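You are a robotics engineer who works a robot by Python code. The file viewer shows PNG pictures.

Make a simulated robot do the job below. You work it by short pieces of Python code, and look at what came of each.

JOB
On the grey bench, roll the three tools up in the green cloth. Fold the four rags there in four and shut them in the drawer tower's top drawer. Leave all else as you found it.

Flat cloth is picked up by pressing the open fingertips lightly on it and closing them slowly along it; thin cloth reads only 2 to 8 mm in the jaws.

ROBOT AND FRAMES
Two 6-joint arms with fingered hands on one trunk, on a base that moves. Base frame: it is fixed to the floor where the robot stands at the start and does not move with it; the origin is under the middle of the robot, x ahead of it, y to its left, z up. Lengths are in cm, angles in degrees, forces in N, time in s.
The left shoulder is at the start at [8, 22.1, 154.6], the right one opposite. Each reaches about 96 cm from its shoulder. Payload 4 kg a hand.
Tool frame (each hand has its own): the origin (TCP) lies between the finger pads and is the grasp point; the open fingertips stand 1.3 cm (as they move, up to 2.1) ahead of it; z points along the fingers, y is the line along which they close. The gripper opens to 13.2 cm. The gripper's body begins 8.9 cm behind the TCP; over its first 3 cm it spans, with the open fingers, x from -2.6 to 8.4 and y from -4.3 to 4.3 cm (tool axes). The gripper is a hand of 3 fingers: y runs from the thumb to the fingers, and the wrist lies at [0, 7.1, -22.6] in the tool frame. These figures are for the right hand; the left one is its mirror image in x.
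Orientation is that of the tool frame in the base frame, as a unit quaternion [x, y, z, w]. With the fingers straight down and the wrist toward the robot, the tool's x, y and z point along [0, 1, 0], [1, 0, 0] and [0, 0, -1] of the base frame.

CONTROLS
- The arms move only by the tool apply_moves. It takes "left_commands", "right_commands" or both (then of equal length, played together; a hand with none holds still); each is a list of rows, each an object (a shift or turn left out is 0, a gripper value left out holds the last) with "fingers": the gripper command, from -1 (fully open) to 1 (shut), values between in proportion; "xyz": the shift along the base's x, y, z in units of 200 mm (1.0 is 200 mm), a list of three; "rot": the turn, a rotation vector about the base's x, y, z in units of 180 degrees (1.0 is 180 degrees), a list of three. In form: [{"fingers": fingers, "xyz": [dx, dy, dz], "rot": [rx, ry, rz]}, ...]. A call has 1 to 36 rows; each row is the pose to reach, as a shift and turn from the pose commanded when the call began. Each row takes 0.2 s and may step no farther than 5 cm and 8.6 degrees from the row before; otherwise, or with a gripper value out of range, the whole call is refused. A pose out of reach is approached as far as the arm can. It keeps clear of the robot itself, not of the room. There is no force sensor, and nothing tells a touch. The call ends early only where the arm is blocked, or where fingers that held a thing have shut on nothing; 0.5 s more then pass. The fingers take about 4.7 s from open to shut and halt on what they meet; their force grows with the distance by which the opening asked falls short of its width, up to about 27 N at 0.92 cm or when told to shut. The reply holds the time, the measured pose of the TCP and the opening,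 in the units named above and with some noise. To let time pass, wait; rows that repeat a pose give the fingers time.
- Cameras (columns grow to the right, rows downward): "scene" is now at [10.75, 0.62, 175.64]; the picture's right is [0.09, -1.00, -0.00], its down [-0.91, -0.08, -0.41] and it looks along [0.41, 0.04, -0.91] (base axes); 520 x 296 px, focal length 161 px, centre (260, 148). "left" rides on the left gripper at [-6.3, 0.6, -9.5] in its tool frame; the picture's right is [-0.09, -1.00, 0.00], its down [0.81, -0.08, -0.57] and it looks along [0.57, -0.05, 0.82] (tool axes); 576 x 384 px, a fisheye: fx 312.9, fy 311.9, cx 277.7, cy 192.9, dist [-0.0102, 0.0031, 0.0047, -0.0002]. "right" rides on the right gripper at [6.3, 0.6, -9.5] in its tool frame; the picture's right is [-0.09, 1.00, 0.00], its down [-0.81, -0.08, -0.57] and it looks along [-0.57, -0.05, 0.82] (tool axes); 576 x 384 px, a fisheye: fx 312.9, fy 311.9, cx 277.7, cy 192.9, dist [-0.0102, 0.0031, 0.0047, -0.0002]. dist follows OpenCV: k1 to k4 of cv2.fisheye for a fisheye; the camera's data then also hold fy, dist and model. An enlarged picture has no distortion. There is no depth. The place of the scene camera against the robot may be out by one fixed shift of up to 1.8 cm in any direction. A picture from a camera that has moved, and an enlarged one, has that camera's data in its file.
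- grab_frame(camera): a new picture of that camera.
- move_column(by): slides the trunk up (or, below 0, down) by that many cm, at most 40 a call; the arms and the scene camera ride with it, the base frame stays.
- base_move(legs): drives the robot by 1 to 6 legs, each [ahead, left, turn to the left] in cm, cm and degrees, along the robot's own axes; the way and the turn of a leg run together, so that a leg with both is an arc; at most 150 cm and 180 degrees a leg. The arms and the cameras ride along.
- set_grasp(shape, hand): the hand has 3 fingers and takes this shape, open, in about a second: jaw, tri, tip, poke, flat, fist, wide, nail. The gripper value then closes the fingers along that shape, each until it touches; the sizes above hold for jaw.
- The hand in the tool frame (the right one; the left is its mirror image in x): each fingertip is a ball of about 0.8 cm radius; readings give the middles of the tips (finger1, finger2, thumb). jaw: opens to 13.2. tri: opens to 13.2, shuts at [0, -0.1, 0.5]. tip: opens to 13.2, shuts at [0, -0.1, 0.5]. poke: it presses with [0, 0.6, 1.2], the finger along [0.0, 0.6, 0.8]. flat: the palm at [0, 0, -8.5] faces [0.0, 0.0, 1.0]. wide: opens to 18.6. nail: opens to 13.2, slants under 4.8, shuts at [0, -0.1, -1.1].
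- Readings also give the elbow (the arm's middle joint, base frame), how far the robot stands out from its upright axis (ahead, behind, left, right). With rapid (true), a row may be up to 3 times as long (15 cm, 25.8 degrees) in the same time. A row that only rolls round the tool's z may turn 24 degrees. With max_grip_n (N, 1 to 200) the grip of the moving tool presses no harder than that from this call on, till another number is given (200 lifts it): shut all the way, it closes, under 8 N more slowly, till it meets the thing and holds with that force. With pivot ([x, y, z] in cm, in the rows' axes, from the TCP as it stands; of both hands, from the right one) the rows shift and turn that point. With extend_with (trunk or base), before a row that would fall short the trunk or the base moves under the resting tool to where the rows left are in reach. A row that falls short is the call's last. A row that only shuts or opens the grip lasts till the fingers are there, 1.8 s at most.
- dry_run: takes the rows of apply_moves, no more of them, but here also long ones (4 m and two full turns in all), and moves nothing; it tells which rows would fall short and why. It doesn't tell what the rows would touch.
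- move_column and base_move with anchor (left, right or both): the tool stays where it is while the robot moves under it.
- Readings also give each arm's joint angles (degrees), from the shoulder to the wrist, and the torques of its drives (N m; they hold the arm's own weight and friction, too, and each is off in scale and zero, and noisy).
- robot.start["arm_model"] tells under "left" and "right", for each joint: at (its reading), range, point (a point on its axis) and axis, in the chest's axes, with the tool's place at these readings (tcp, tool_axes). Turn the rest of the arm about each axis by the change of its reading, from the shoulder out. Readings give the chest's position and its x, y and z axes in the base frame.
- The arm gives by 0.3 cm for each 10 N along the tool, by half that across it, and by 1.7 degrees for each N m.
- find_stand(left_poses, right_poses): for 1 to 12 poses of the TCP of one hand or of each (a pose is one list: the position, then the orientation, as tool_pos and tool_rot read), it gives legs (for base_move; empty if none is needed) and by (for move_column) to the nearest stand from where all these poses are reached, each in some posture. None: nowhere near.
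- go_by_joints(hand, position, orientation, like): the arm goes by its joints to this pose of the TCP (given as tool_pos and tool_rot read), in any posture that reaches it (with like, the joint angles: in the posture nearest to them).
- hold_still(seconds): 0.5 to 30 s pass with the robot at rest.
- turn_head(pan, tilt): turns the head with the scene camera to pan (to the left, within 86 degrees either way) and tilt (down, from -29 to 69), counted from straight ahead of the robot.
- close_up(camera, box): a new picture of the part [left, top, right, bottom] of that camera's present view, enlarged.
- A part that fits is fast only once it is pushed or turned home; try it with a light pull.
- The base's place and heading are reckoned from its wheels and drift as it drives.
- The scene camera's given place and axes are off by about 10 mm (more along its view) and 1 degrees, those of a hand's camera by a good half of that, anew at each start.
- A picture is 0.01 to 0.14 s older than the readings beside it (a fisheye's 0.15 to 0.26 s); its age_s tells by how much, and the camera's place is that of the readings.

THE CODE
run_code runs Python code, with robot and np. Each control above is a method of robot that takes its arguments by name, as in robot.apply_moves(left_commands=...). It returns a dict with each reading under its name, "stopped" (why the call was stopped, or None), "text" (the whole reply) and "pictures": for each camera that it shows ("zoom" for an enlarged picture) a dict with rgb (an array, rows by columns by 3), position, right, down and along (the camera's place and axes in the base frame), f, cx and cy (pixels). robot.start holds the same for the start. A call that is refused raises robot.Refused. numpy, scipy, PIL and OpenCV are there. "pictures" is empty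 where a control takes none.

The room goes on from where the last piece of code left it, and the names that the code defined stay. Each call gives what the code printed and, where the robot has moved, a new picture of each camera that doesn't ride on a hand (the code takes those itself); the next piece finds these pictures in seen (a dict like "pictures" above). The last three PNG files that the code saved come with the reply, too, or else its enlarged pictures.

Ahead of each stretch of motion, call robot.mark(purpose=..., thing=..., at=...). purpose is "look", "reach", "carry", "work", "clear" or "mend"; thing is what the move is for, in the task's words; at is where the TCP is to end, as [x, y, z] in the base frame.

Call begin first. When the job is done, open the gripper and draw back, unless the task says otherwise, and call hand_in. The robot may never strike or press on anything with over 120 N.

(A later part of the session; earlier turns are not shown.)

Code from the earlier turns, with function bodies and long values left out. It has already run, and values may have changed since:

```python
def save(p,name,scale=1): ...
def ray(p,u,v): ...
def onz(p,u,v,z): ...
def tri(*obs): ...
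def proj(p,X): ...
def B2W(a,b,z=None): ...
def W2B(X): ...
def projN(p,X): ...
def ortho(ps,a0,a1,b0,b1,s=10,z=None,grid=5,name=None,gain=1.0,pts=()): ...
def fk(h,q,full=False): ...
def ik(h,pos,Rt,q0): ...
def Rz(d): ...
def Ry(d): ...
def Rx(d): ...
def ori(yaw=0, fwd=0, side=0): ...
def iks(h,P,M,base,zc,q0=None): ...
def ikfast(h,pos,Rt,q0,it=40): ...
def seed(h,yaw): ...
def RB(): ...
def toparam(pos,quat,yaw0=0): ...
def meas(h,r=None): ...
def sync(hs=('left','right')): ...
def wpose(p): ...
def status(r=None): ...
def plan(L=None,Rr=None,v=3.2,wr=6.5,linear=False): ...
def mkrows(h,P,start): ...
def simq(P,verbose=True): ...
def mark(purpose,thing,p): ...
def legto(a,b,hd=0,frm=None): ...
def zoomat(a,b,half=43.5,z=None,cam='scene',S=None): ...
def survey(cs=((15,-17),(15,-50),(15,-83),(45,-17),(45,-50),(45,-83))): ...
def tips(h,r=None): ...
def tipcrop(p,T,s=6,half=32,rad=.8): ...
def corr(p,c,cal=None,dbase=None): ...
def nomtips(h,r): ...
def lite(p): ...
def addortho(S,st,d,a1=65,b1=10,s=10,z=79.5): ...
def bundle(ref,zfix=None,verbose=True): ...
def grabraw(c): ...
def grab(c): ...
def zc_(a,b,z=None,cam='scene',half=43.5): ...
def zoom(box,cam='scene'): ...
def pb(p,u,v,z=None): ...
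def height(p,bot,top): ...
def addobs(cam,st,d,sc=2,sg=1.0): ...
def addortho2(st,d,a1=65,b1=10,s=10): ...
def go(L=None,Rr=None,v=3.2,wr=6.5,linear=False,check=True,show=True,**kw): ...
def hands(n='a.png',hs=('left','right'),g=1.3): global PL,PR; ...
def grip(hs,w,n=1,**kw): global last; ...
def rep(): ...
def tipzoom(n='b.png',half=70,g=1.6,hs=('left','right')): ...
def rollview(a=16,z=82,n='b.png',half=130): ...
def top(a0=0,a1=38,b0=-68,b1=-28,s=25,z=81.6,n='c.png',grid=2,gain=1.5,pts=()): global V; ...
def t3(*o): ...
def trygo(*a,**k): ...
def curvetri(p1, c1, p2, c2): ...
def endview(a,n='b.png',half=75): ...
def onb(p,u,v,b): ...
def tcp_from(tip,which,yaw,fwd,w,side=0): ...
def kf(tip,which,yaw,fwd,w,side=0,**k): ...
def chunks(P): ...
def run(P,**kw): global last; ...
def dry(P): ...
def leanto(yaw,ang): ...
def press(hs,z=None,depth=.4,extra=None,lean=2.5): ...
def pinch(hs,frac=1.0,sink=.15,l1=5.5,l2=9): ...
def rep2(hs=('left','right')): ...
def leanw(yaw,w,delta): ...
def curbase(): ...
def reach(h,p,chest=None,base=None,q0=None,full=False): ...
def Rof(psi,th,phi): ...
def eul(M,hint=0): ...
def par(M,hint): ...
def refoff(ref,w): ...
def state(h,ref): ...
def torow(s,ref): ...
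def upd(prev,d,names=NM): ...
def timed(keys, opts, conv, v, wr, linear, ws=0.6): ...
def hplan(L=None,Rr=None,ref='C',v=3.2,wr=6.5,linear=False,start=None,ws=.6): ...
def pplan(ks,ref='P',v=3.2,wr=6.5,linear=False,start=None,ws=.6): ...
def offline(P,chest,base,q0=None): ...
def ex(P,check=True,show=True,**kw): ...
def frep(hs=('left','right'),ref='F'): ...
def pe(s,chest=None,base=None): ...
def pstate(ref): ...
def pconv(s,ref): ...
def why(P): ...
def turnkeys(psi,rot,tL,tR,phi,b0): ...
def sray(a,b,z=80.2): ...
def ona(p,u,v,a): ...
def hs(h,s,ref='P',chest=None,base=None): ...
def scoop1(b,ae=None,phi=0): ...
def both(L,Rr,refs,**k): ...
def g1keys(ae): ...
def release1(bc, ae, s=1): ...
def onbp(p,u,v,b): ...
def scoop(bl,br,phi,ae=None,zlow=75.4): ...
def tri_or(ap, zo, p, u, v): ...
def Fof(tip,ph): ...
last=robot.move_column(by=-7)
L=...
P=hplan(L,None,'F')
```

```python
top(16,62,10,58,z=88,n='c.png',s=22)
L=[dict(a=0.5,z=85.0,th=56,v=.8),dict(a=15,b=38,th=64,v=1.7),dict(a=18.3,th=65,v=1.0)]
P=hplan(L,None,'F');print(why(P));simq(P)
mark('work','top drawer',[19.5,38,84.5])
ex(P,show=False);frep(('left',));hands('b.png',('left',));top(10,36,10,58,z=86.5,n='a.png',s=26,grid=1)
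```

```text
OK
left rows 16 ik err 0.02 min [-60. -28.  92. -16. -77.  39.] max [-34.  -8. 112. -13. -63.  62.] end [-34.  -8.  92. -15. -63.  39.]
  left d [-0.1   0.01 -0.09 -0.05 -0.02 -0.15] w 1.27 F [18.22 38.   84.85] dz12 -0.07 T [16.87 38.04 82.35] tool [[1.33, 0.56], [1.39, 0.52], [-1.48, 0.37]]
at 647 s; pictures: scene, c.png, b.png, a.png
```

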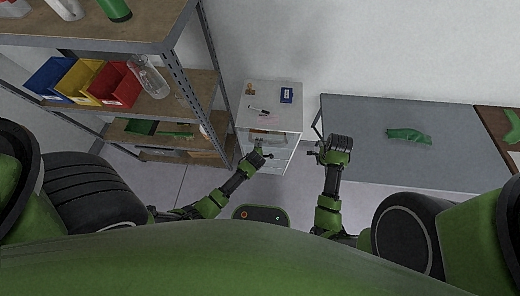

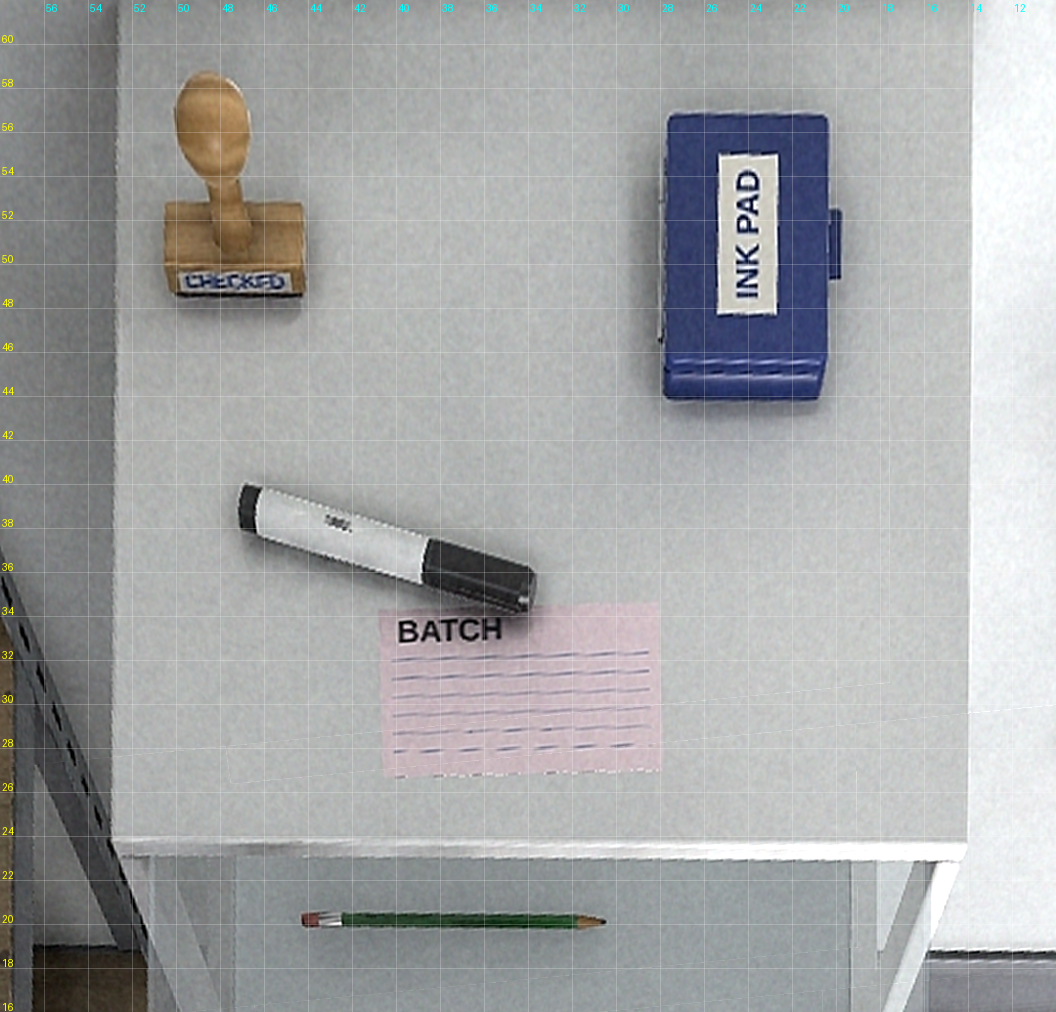

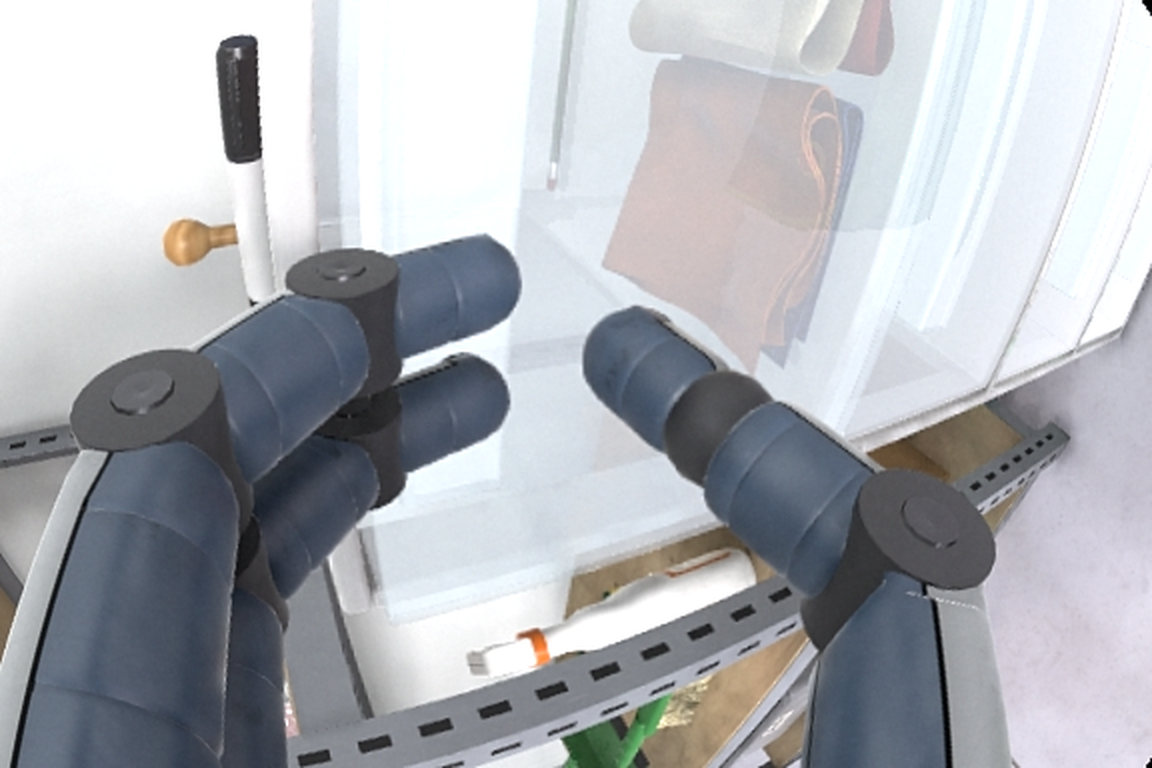

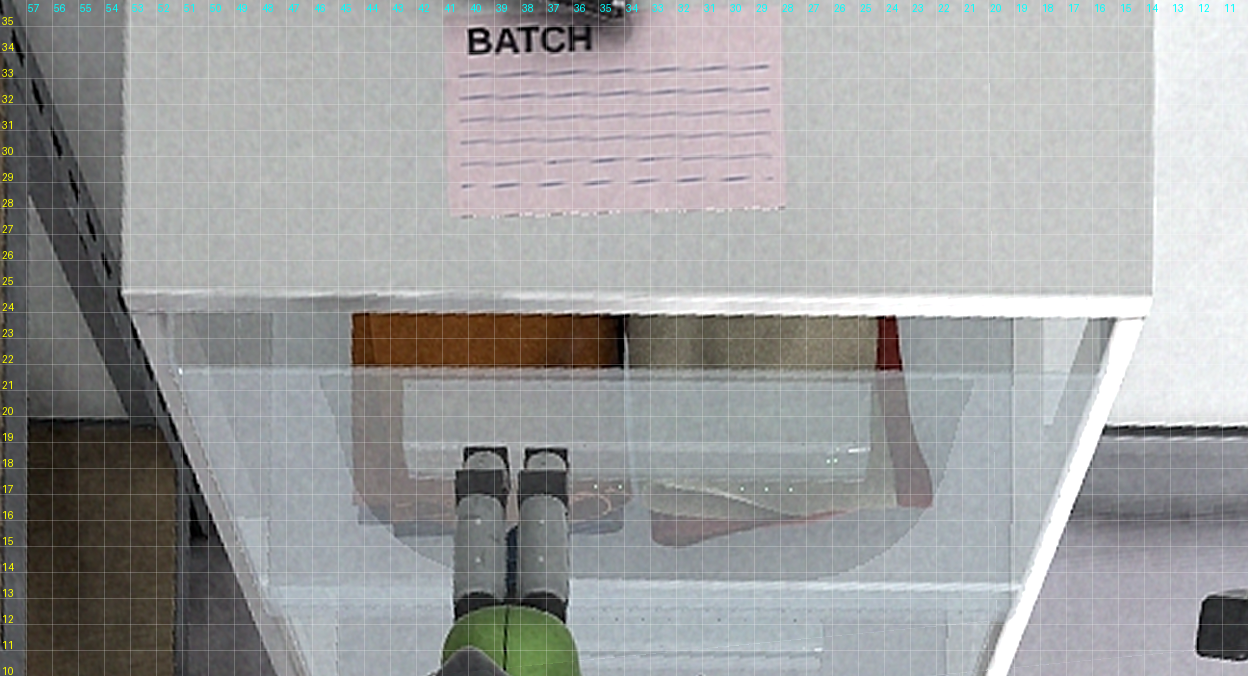

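```python
q0=np.array(last['left_joint torques']) if 'left_joint torques' in last else None
P=hplan([dict(a=19.9,v=.7),dict(a=20.55,v=.35)],None,'F');print(why(P))
mark('work','top drawer',[19.7,38,84.2])
ex(P,show=False);frep(('left',));print([k for k in last if 'torq' in k],q0,[last[k] for k in last if 'torq' in k and 'left' in k])
hands('b.png',('left',));top(10,36,10,58,z=86.5,n='a.png',s=26,grid=1)
```

```text
OK
  left d [-0.2   0.   -0.08 -0.31  0.08 -0.42] w 1.25 F [20.37 37.99 84.84] dz12 -0.01 T [19.02 38.03 82.36] tool [[1.33, 0.56], [1.34, 0.54], [-1.48, 0.37]]
['left_joint torques', 'right_joint torques'] [ 1.48  7.94  0.04  8.54 -0.42  0.57  0.22] [[0.96, 9.44, 0.0, 7.77, -0.53, 0.82, 0.22]]
at 649 s; pictures: scene, b.png, a.png
```

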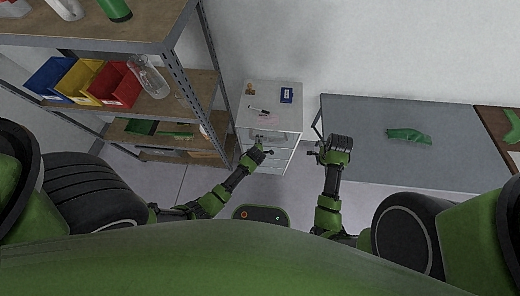

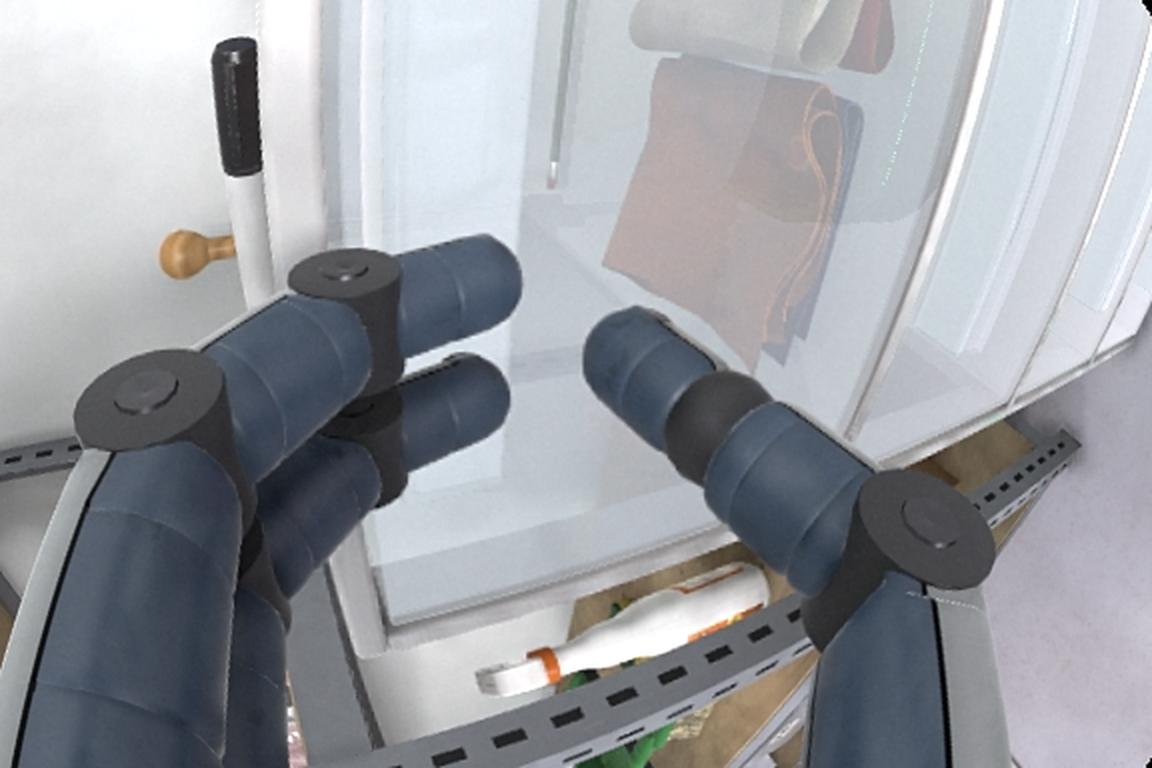

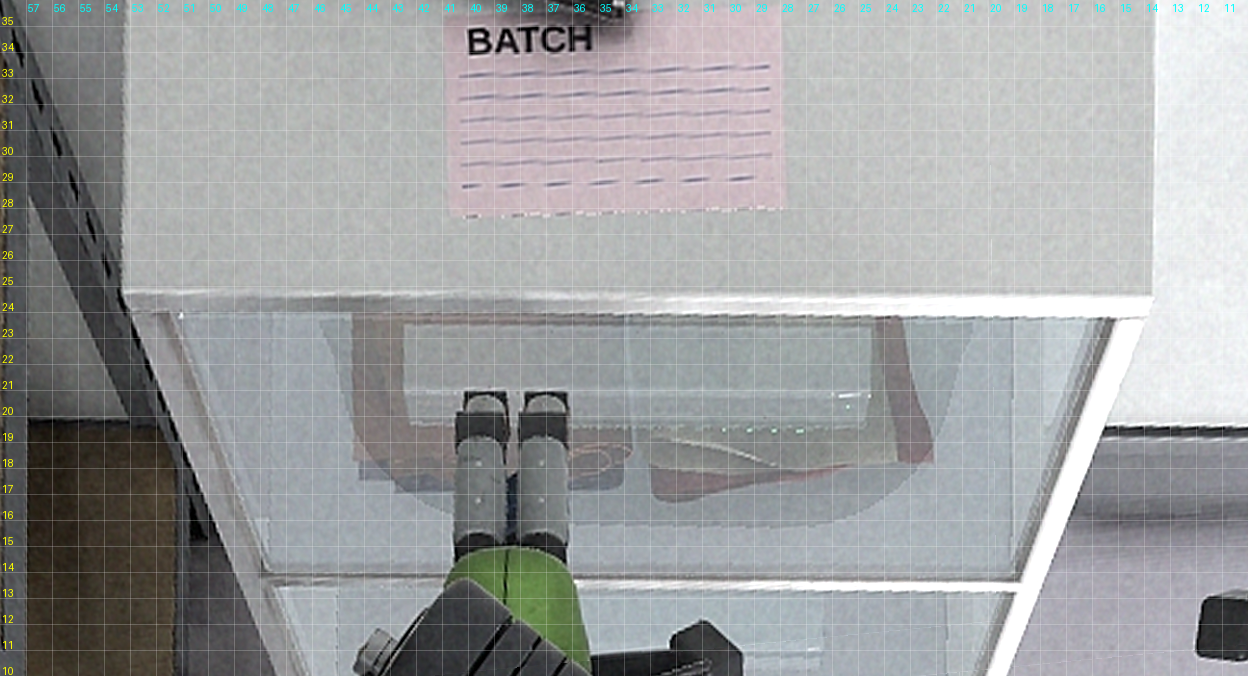

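```python
L=[dict(a=14,z=85.5,w=3,v=2),dict(a=3,b=50,z=92,th=55,w=9)]
Rr=[dict(a=10,z=91,w=5),dict(a=4,b=8,z=92,th=50,w=9)]
P=hplan(L,Rr,'C');print(why(P));simq(P)
mark('clear','top drawer',[3,50,92])
ex(P,show=True);top(4,62,10,58,z=88,n='a.png',s=20)
Z=zc_(24,34,72,half=36);save(np.clip(Z['rgb']*1.25,0,255),'b.png',2.4)
Z=zc_(31,-48,82,half=22);save(np.clip(Z['rgb']*1.4,0,255),'c.png',2.2)
```

```text
OK
left rows 13 ik err 0.00 min [-41. -34.  92. -17. -80.  22.] max [-21.  -8. 128.  -5. -64.  44.] end [-21. -34. 128.  -5. -80.  22.]
right rows 13 ik err 0.01 min [   9.  -31.  117.   -1. -110.  -12.] max [ 12. -11. 129.   2. -88.  -9.] end [ 12. -31. 129.   2. -88. -12.]
left at [ 2.9  50.08 91.96 -0.12 55.01 -0.25] cmd [ 3. 50. 92.  0. 55.  0.] w 8.9 q [-22, -35, 129, -5, -80, 22]
right at [ 3.91  8.03 91.96 -0.38 50.02 -0.22] cmd [ 4.    8.   92.   -0.3  50.   -0.18] w 9.03 q [12, -31, 129, 2, -88, -12]
t 652.2 base [-34.56  34.1 ] 0.1 chest z 145.13 stopped None
at 652 s; pictures: scene, a.png, b.png, c.png
```

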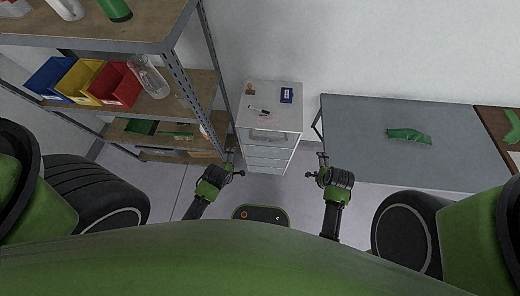

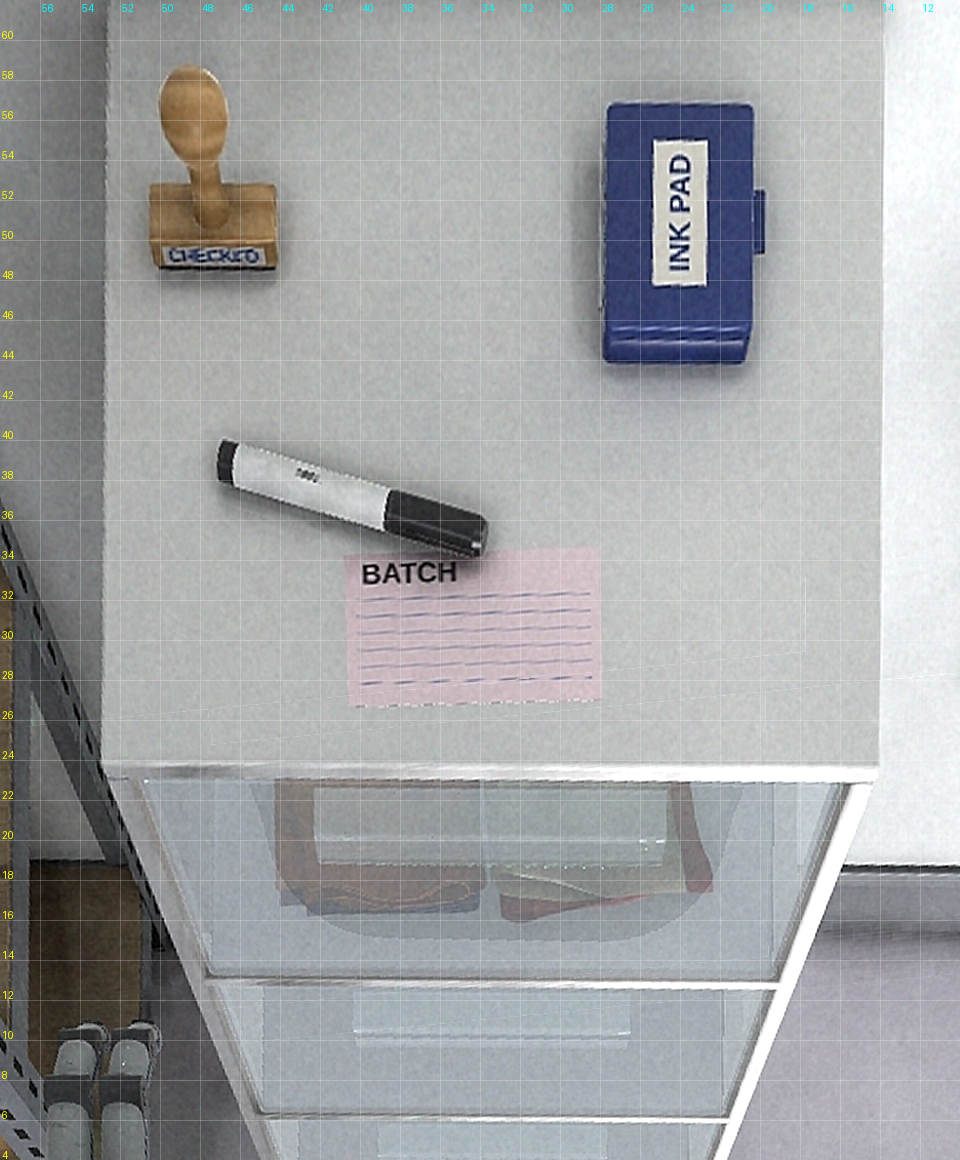

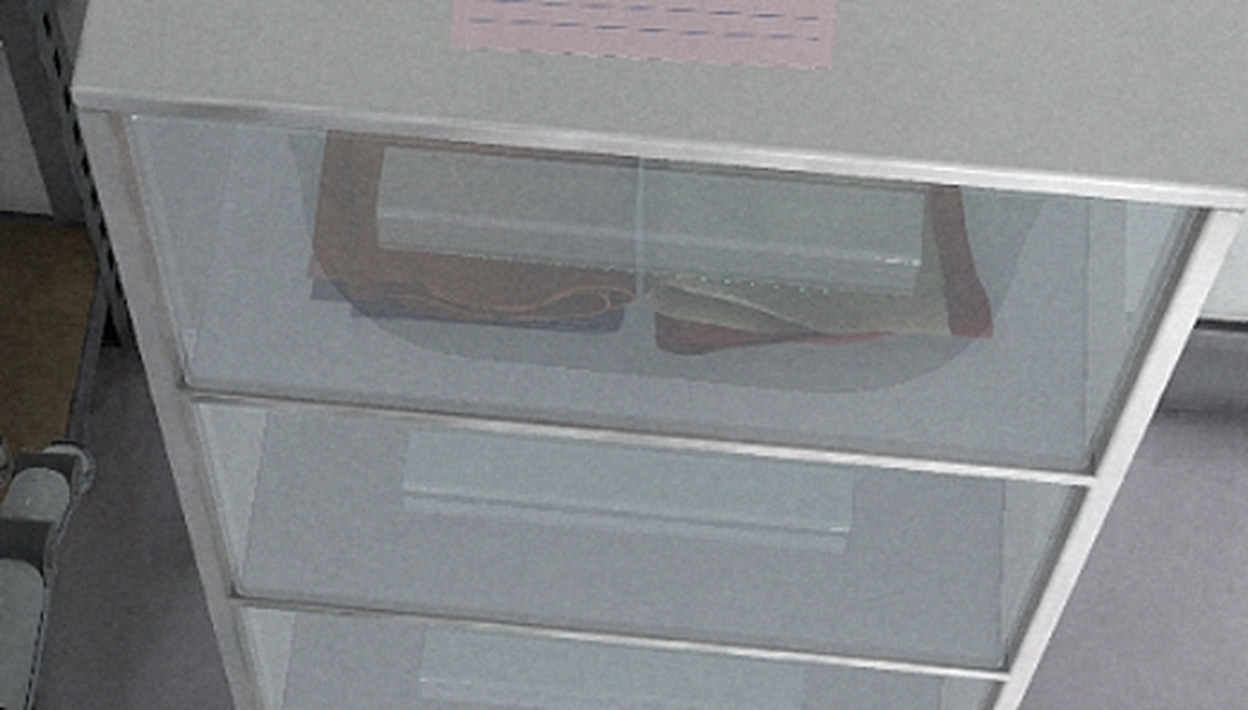

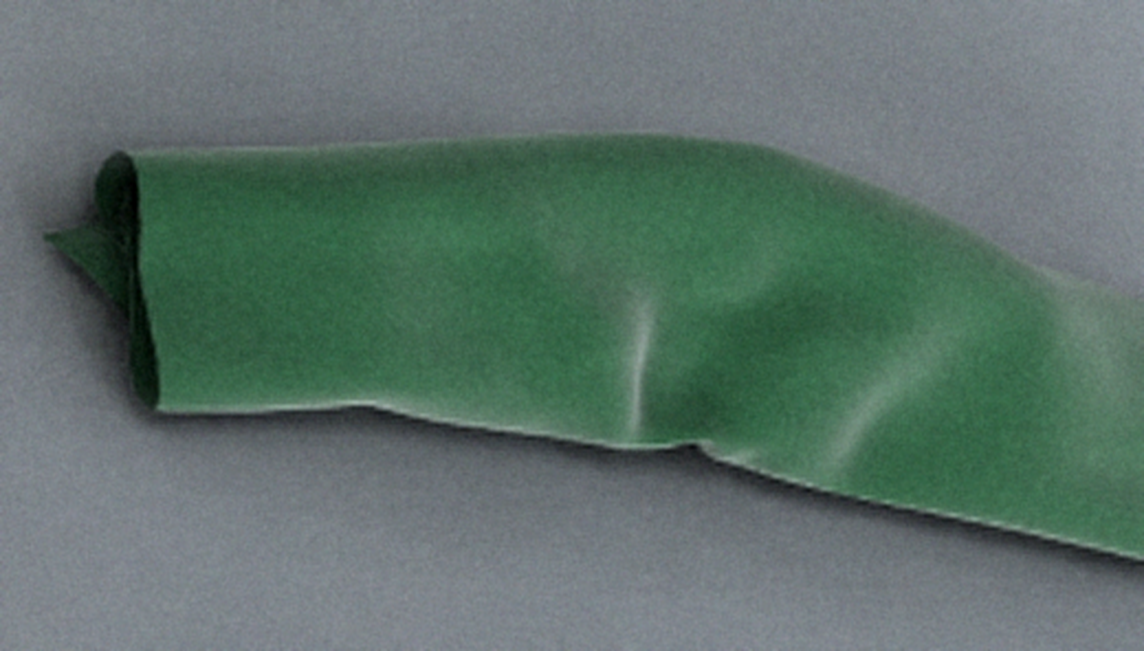

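Request:
hand_in()

```text
Handed in.
```

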